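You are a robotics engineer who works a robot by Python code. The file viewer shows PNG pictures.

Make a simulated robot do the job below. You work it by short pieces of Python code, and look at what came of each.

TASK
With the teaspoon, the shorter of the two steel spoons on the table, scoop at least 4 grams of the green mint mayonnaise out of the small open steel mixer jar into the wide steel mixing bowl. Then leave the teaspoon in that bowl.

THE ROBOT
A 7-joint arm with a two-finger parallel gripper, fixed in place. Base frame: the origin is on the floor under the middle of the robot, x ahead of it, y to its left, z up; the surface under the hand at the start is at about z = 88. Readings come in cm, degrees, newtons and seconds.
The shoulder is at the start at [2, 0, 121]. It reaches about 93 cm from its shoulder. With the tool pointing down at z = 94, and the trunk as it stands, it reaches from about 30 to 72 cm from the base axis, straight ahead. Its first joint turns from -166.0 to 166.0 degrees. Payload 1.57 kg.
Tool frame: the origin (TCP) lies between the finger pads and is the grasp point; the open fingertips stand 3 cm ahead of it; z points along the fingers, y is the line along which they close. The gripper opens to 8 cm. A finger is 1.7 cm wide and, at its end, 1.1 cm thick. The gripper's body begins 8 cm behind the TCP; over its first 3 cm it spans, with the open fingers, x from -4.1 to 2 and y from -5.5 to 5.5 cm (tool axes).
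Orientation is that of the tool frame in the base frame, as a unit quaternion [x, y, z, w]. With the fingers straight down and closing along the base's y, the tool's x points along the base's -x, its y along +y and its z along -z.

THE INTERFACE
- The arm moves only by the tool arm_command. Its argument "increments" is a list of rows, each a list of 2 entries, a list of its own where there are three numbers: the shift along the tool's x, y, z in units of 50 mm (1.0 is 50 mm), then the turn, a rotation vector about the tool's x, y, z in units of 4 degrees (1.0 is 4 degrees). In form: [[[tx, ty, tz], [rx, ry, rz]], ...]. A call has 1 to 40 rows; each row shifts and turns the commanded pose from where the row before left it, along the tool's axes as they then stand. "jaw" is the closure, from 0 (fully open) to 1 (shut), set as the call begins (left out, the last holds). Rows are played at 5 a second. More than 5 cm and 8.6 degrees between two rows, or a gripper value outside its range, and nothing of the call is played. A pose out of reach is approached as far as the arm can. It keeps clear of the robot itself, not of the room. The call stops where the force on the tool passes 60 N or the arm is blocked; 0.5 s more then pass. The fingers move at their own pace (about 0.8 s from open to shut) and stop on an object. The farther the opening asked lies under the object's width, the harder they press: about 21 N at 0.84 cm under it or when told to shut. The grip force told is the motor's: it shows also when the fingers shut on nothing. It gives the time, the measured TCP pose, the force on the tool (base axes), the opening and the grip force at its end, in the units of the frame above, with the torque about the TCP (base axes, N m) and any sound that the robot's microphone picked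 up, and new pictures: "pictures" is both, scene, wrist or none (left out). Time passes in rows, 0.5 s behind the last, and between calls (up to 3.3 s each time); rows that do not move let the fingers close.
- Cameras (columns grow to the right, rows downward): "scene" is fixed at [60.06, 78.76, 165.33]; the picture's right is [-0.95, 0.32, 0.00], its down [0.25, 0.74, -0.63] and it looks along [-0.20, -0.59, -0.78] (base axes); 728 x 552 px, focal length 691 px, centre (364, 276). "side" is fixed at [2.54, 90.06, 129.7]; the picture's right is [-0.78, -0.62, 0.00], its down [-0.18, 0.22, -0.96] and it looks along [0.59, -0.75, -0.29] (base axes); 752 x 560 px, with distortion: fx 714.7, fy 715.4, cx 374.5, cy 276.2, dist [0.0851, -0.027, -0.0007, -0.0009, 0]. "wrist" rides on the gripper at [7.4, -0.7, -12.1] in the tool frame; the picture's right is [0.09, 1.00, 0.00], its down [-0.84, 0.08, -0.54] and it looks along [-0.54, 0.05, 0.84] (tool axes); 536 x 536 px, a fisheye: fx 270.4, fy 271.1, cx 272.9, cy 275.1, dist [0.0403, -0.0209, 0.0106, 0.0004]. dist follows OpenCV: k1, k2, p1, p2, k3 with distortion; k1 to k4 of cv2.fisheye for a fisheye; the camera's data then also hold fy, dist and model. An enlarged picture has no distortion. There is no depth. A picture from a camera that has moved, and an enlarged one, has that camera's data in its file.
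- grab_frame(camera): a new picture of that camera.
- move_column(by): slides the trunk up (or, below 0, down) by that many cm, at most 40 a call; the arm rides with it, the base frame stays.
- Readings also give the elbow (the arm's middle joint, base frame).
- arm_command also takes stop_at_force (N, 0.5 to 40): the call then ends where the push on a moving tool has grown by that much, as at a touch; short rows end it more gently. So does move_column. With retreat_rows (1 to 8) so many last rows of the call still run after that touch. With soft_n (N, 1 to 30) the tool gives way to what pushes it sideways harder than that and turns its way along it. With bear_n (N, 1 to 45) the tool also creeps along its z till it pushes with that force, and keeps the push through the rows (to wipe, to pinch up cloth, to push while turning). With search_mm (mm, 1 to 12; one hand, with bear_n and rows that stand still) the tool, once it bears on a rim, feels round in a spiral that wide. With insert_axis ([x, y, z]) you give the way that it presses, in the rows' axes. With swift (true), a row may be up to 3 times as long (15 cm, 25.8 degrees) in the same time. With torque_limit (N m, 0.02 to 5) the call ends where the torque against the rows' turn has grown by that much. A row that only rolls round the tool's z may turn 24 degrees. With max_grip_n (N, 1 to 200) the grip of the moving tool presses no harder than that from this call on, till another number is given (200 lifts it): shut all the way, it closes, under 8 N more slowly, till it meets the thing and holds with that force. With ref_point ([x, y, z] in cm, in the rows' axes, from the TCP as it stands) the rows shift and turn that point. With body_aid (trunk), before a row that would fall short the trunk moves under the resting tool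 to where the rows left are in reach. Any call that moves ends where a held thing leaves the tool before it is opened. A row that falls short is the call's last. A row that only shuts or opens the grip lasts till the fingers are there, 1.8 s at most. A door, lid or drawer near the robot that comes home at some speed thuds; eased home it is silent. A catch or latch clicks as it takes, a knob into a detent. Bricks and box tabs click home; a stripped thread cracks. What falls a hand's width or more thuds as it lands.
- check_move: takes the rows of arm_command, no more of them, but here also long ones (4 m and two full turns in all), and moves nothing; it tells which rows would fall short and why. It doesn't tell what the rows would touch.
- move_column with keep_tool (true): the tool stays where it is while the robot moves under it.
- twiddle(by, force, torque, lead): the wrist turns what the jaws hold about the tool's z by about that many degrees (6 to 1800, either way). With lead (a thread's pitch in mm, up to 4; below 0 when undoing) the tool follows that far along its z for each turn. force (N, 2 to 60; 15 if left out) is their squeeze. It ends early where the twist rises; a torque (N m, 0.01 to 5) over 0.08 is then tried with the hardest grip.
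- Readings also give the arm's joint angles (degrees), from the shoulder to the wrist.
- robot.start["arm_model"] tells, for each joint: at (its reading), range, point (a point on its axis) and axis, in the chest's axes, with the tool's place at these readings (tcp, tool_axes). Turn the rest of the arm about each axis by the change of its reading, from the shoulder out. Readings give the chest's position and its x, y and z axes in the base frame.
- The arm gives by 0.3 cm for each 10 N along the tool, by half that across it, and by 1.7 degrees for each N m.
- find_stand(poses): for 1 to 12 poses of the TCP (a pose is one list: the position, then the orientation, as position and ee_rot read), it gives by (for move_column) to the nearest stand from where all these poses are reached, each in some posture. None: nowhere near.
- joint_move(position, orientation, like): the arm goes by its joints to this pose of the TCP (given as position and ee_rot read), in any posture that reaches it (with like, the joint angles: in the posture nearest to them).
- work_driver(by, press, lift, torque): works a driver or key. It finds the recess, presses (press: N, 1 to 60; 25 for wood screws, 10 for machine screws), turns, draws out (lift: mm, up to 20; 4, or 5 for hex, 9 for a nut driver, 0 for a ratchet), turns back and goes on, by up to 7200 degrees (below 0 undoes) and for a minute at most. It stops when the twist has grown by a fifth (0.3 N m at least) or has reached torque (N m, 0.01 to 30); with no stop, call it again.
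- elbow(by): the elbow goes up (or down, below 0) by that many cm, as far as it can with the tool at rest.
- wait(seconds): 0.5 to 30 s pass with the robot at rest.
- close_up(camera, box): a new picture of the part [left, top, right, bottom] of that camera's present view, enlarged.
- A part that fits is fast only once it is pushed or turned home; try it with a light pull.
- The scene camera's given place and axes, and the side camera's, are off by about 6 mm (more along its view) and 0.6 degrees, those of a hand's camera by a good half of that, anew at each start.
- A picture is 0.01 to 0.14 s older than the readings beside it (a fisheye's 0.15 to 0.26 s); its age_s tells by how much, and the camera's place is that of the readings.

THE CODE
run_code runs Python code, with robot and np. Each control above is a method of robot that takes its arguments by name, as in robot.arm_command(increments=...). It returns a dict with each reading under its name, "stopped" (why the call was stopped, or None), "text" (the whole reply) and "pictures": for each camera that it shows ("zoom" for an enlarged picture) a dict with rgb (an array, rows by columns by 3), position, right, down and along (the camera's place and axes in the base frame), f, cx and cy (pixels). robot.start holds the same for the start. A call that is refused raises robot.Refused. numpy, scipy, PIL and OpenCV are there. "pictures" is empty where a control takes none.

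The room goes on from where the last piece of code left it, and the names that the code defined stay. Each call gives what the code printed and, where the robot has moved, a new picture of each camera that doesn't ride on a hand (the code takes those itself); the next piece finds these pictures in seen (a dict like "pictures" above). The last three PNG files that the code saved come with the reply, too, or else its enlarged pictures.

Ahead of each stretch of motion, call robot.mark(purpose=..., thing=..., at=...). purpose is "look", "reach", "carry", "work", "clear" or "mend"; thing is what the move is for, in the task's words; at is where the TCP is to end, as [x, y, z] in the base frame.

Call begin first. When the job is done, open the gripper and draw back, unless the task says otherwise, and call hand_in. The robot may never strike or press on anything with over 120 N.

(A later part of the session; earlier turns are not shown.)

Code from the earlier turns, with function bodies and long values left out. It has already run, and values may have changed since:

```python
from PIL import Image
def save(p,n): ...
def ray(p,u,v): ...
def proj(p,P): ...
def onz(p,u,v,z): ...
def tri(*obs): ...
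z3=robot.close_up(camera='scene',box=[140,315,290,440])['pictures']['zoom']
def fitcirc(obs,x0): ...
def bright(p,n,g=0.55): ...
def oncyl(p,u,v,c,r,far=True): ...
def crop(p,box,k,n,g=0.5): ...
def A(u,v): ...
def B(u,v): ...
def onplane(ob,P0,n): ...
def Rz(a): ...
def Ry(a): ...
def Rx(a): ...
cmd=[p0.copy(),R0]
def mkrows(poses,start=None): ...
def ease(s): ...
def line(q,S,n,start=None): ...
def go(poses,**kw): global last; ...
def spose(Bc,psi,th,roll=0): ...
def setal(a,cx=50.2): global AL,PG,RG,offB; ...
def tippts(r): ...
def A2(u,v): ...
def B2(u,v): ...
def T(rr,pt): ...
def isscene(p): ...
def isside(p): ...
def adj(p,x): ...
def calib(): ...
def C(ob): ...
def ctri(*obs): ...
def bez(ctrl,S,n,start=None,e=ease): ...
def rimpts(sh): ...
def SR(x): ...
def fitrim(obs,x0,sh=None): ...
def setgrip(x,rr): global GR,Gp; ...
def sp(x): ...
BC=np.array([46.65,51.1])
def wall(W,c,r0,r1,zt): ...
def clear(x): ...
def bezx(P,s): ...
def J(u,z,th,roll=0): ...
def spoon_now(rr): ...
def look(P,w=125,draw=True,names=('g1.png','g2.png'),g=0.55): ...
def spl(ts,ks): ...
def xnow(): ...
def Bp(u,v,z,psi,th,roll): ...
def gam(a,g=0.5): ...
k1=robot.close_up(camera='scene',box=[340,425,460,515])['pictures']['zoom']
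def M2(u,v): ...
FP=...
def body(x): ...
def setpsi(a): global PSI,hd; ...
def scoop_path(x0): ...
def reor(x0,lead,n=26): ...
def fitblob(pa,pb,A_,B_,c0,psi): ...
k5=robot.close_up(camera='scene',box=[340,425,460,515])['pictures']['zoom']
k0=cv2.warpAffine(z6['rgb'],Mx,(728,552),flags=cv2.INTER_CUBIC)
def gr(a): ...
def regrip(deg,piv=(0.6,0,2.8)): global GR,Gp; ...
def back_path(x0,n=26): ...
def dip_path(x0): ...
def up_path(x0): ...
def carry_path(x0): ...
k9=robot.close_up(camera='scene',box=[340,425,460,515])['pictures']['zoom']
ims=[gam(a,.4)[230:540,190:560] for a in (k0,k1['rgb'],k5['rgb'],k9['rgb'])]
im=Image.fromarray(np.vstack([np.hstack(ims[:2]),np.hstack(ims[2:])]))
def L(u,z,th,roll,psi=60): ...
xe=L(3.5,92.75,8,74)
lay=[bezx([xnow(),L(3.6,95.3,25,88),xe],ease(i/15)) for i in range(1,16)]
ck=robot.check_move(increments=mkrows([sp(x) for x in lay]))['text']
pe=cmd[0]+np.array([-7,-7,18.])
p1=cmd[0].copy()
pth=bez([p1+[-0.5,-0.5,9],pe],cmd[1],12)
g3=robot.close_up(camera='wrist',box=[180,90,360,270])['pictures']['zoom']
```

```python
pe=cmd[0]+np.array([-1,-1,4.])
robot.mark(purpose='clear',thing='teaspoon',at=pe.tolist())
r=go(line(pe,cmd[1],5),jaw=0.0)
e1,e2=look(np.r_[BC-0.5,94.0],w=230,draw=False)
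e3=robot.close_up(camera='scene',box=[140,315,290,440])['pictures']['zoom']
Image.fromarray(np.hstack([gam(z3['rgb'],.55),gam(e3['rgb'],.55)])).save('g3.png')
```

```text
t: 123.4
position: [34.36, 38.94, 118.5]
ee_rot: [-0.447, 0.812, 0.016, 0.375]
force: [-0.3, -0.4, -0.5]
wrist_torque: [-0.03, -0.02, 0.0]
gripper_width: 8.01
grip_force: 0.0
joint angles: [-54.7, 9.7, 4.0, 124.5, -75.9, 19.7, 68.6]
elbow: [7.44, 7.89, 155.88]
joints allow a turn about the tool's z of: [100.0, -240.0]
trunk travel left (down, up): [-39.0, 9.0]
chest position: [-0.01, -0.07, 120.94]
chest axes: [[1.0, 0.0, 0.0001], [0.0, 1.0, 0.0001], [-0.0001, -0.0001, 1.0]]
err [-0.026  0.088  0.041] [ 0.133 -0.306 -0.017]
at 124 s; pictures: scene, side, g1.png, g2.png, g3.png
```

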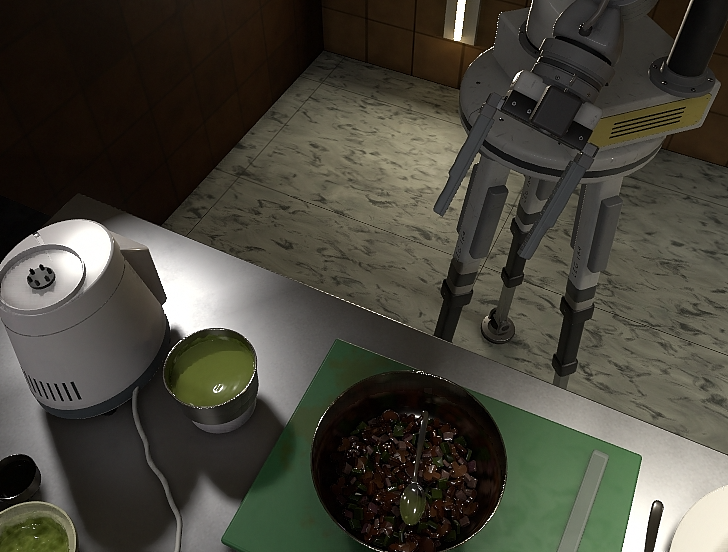

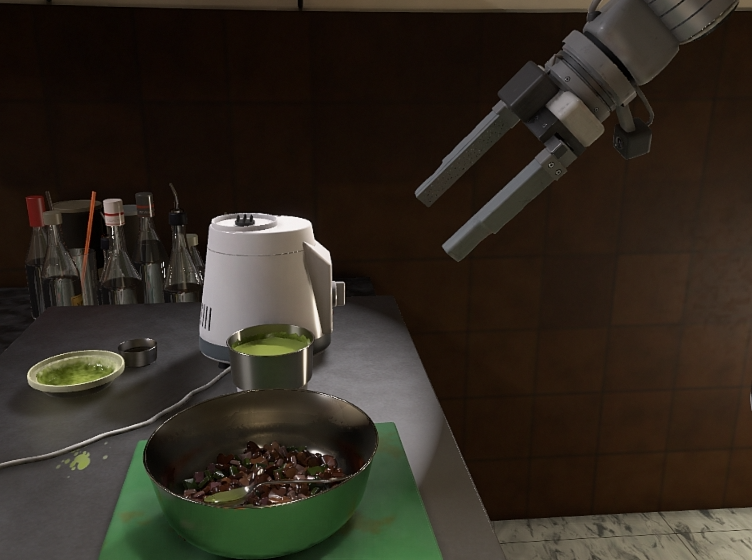

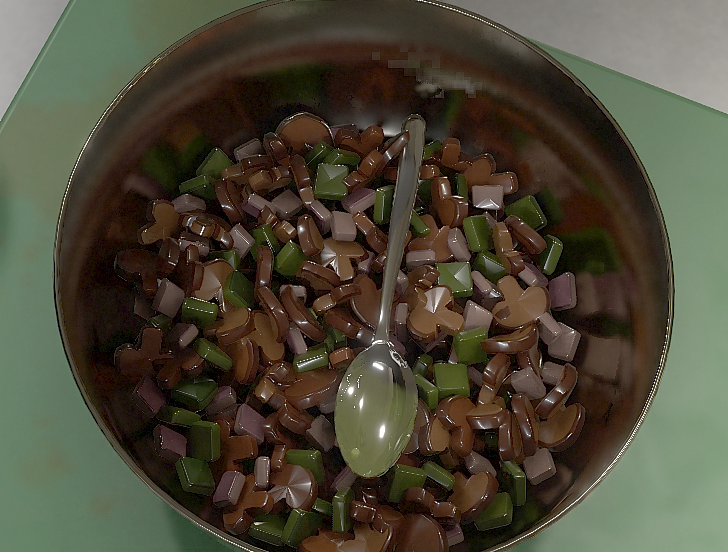

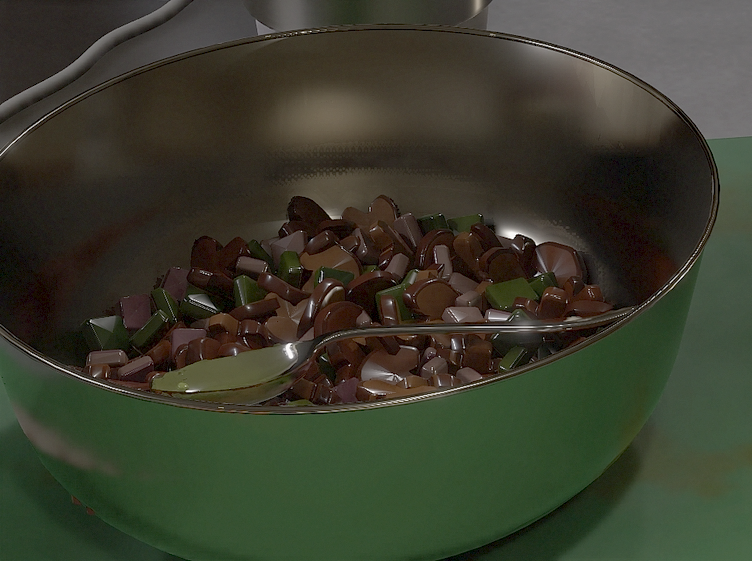

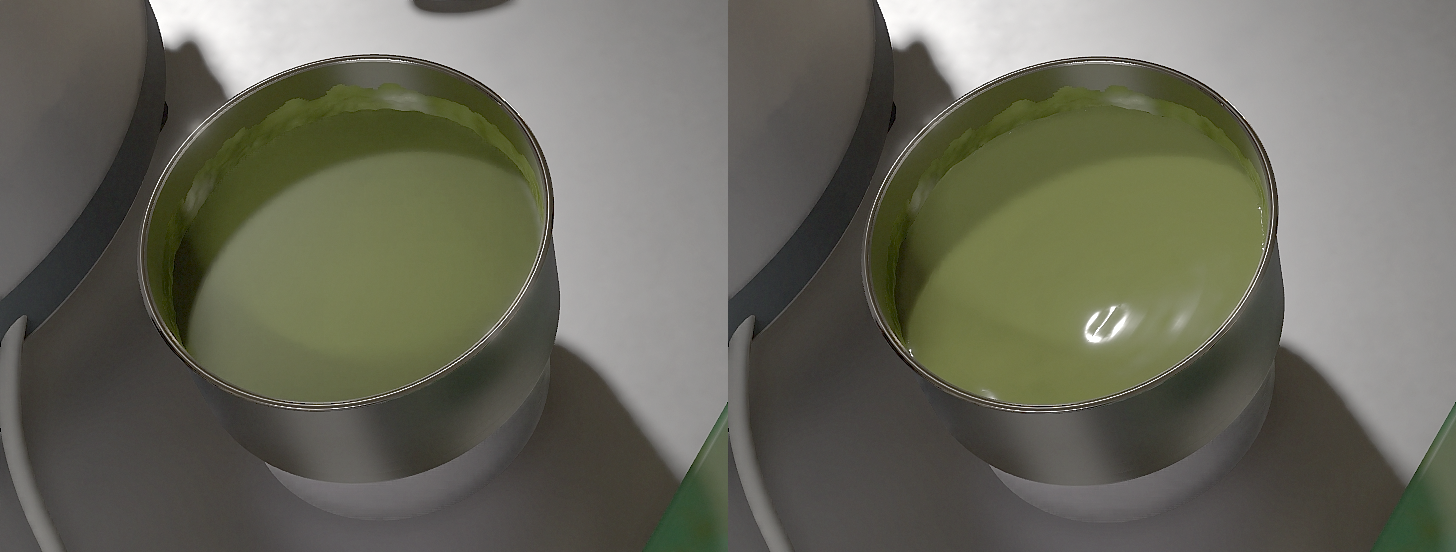

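Request:
hand_in()

```text
Handed in.
```

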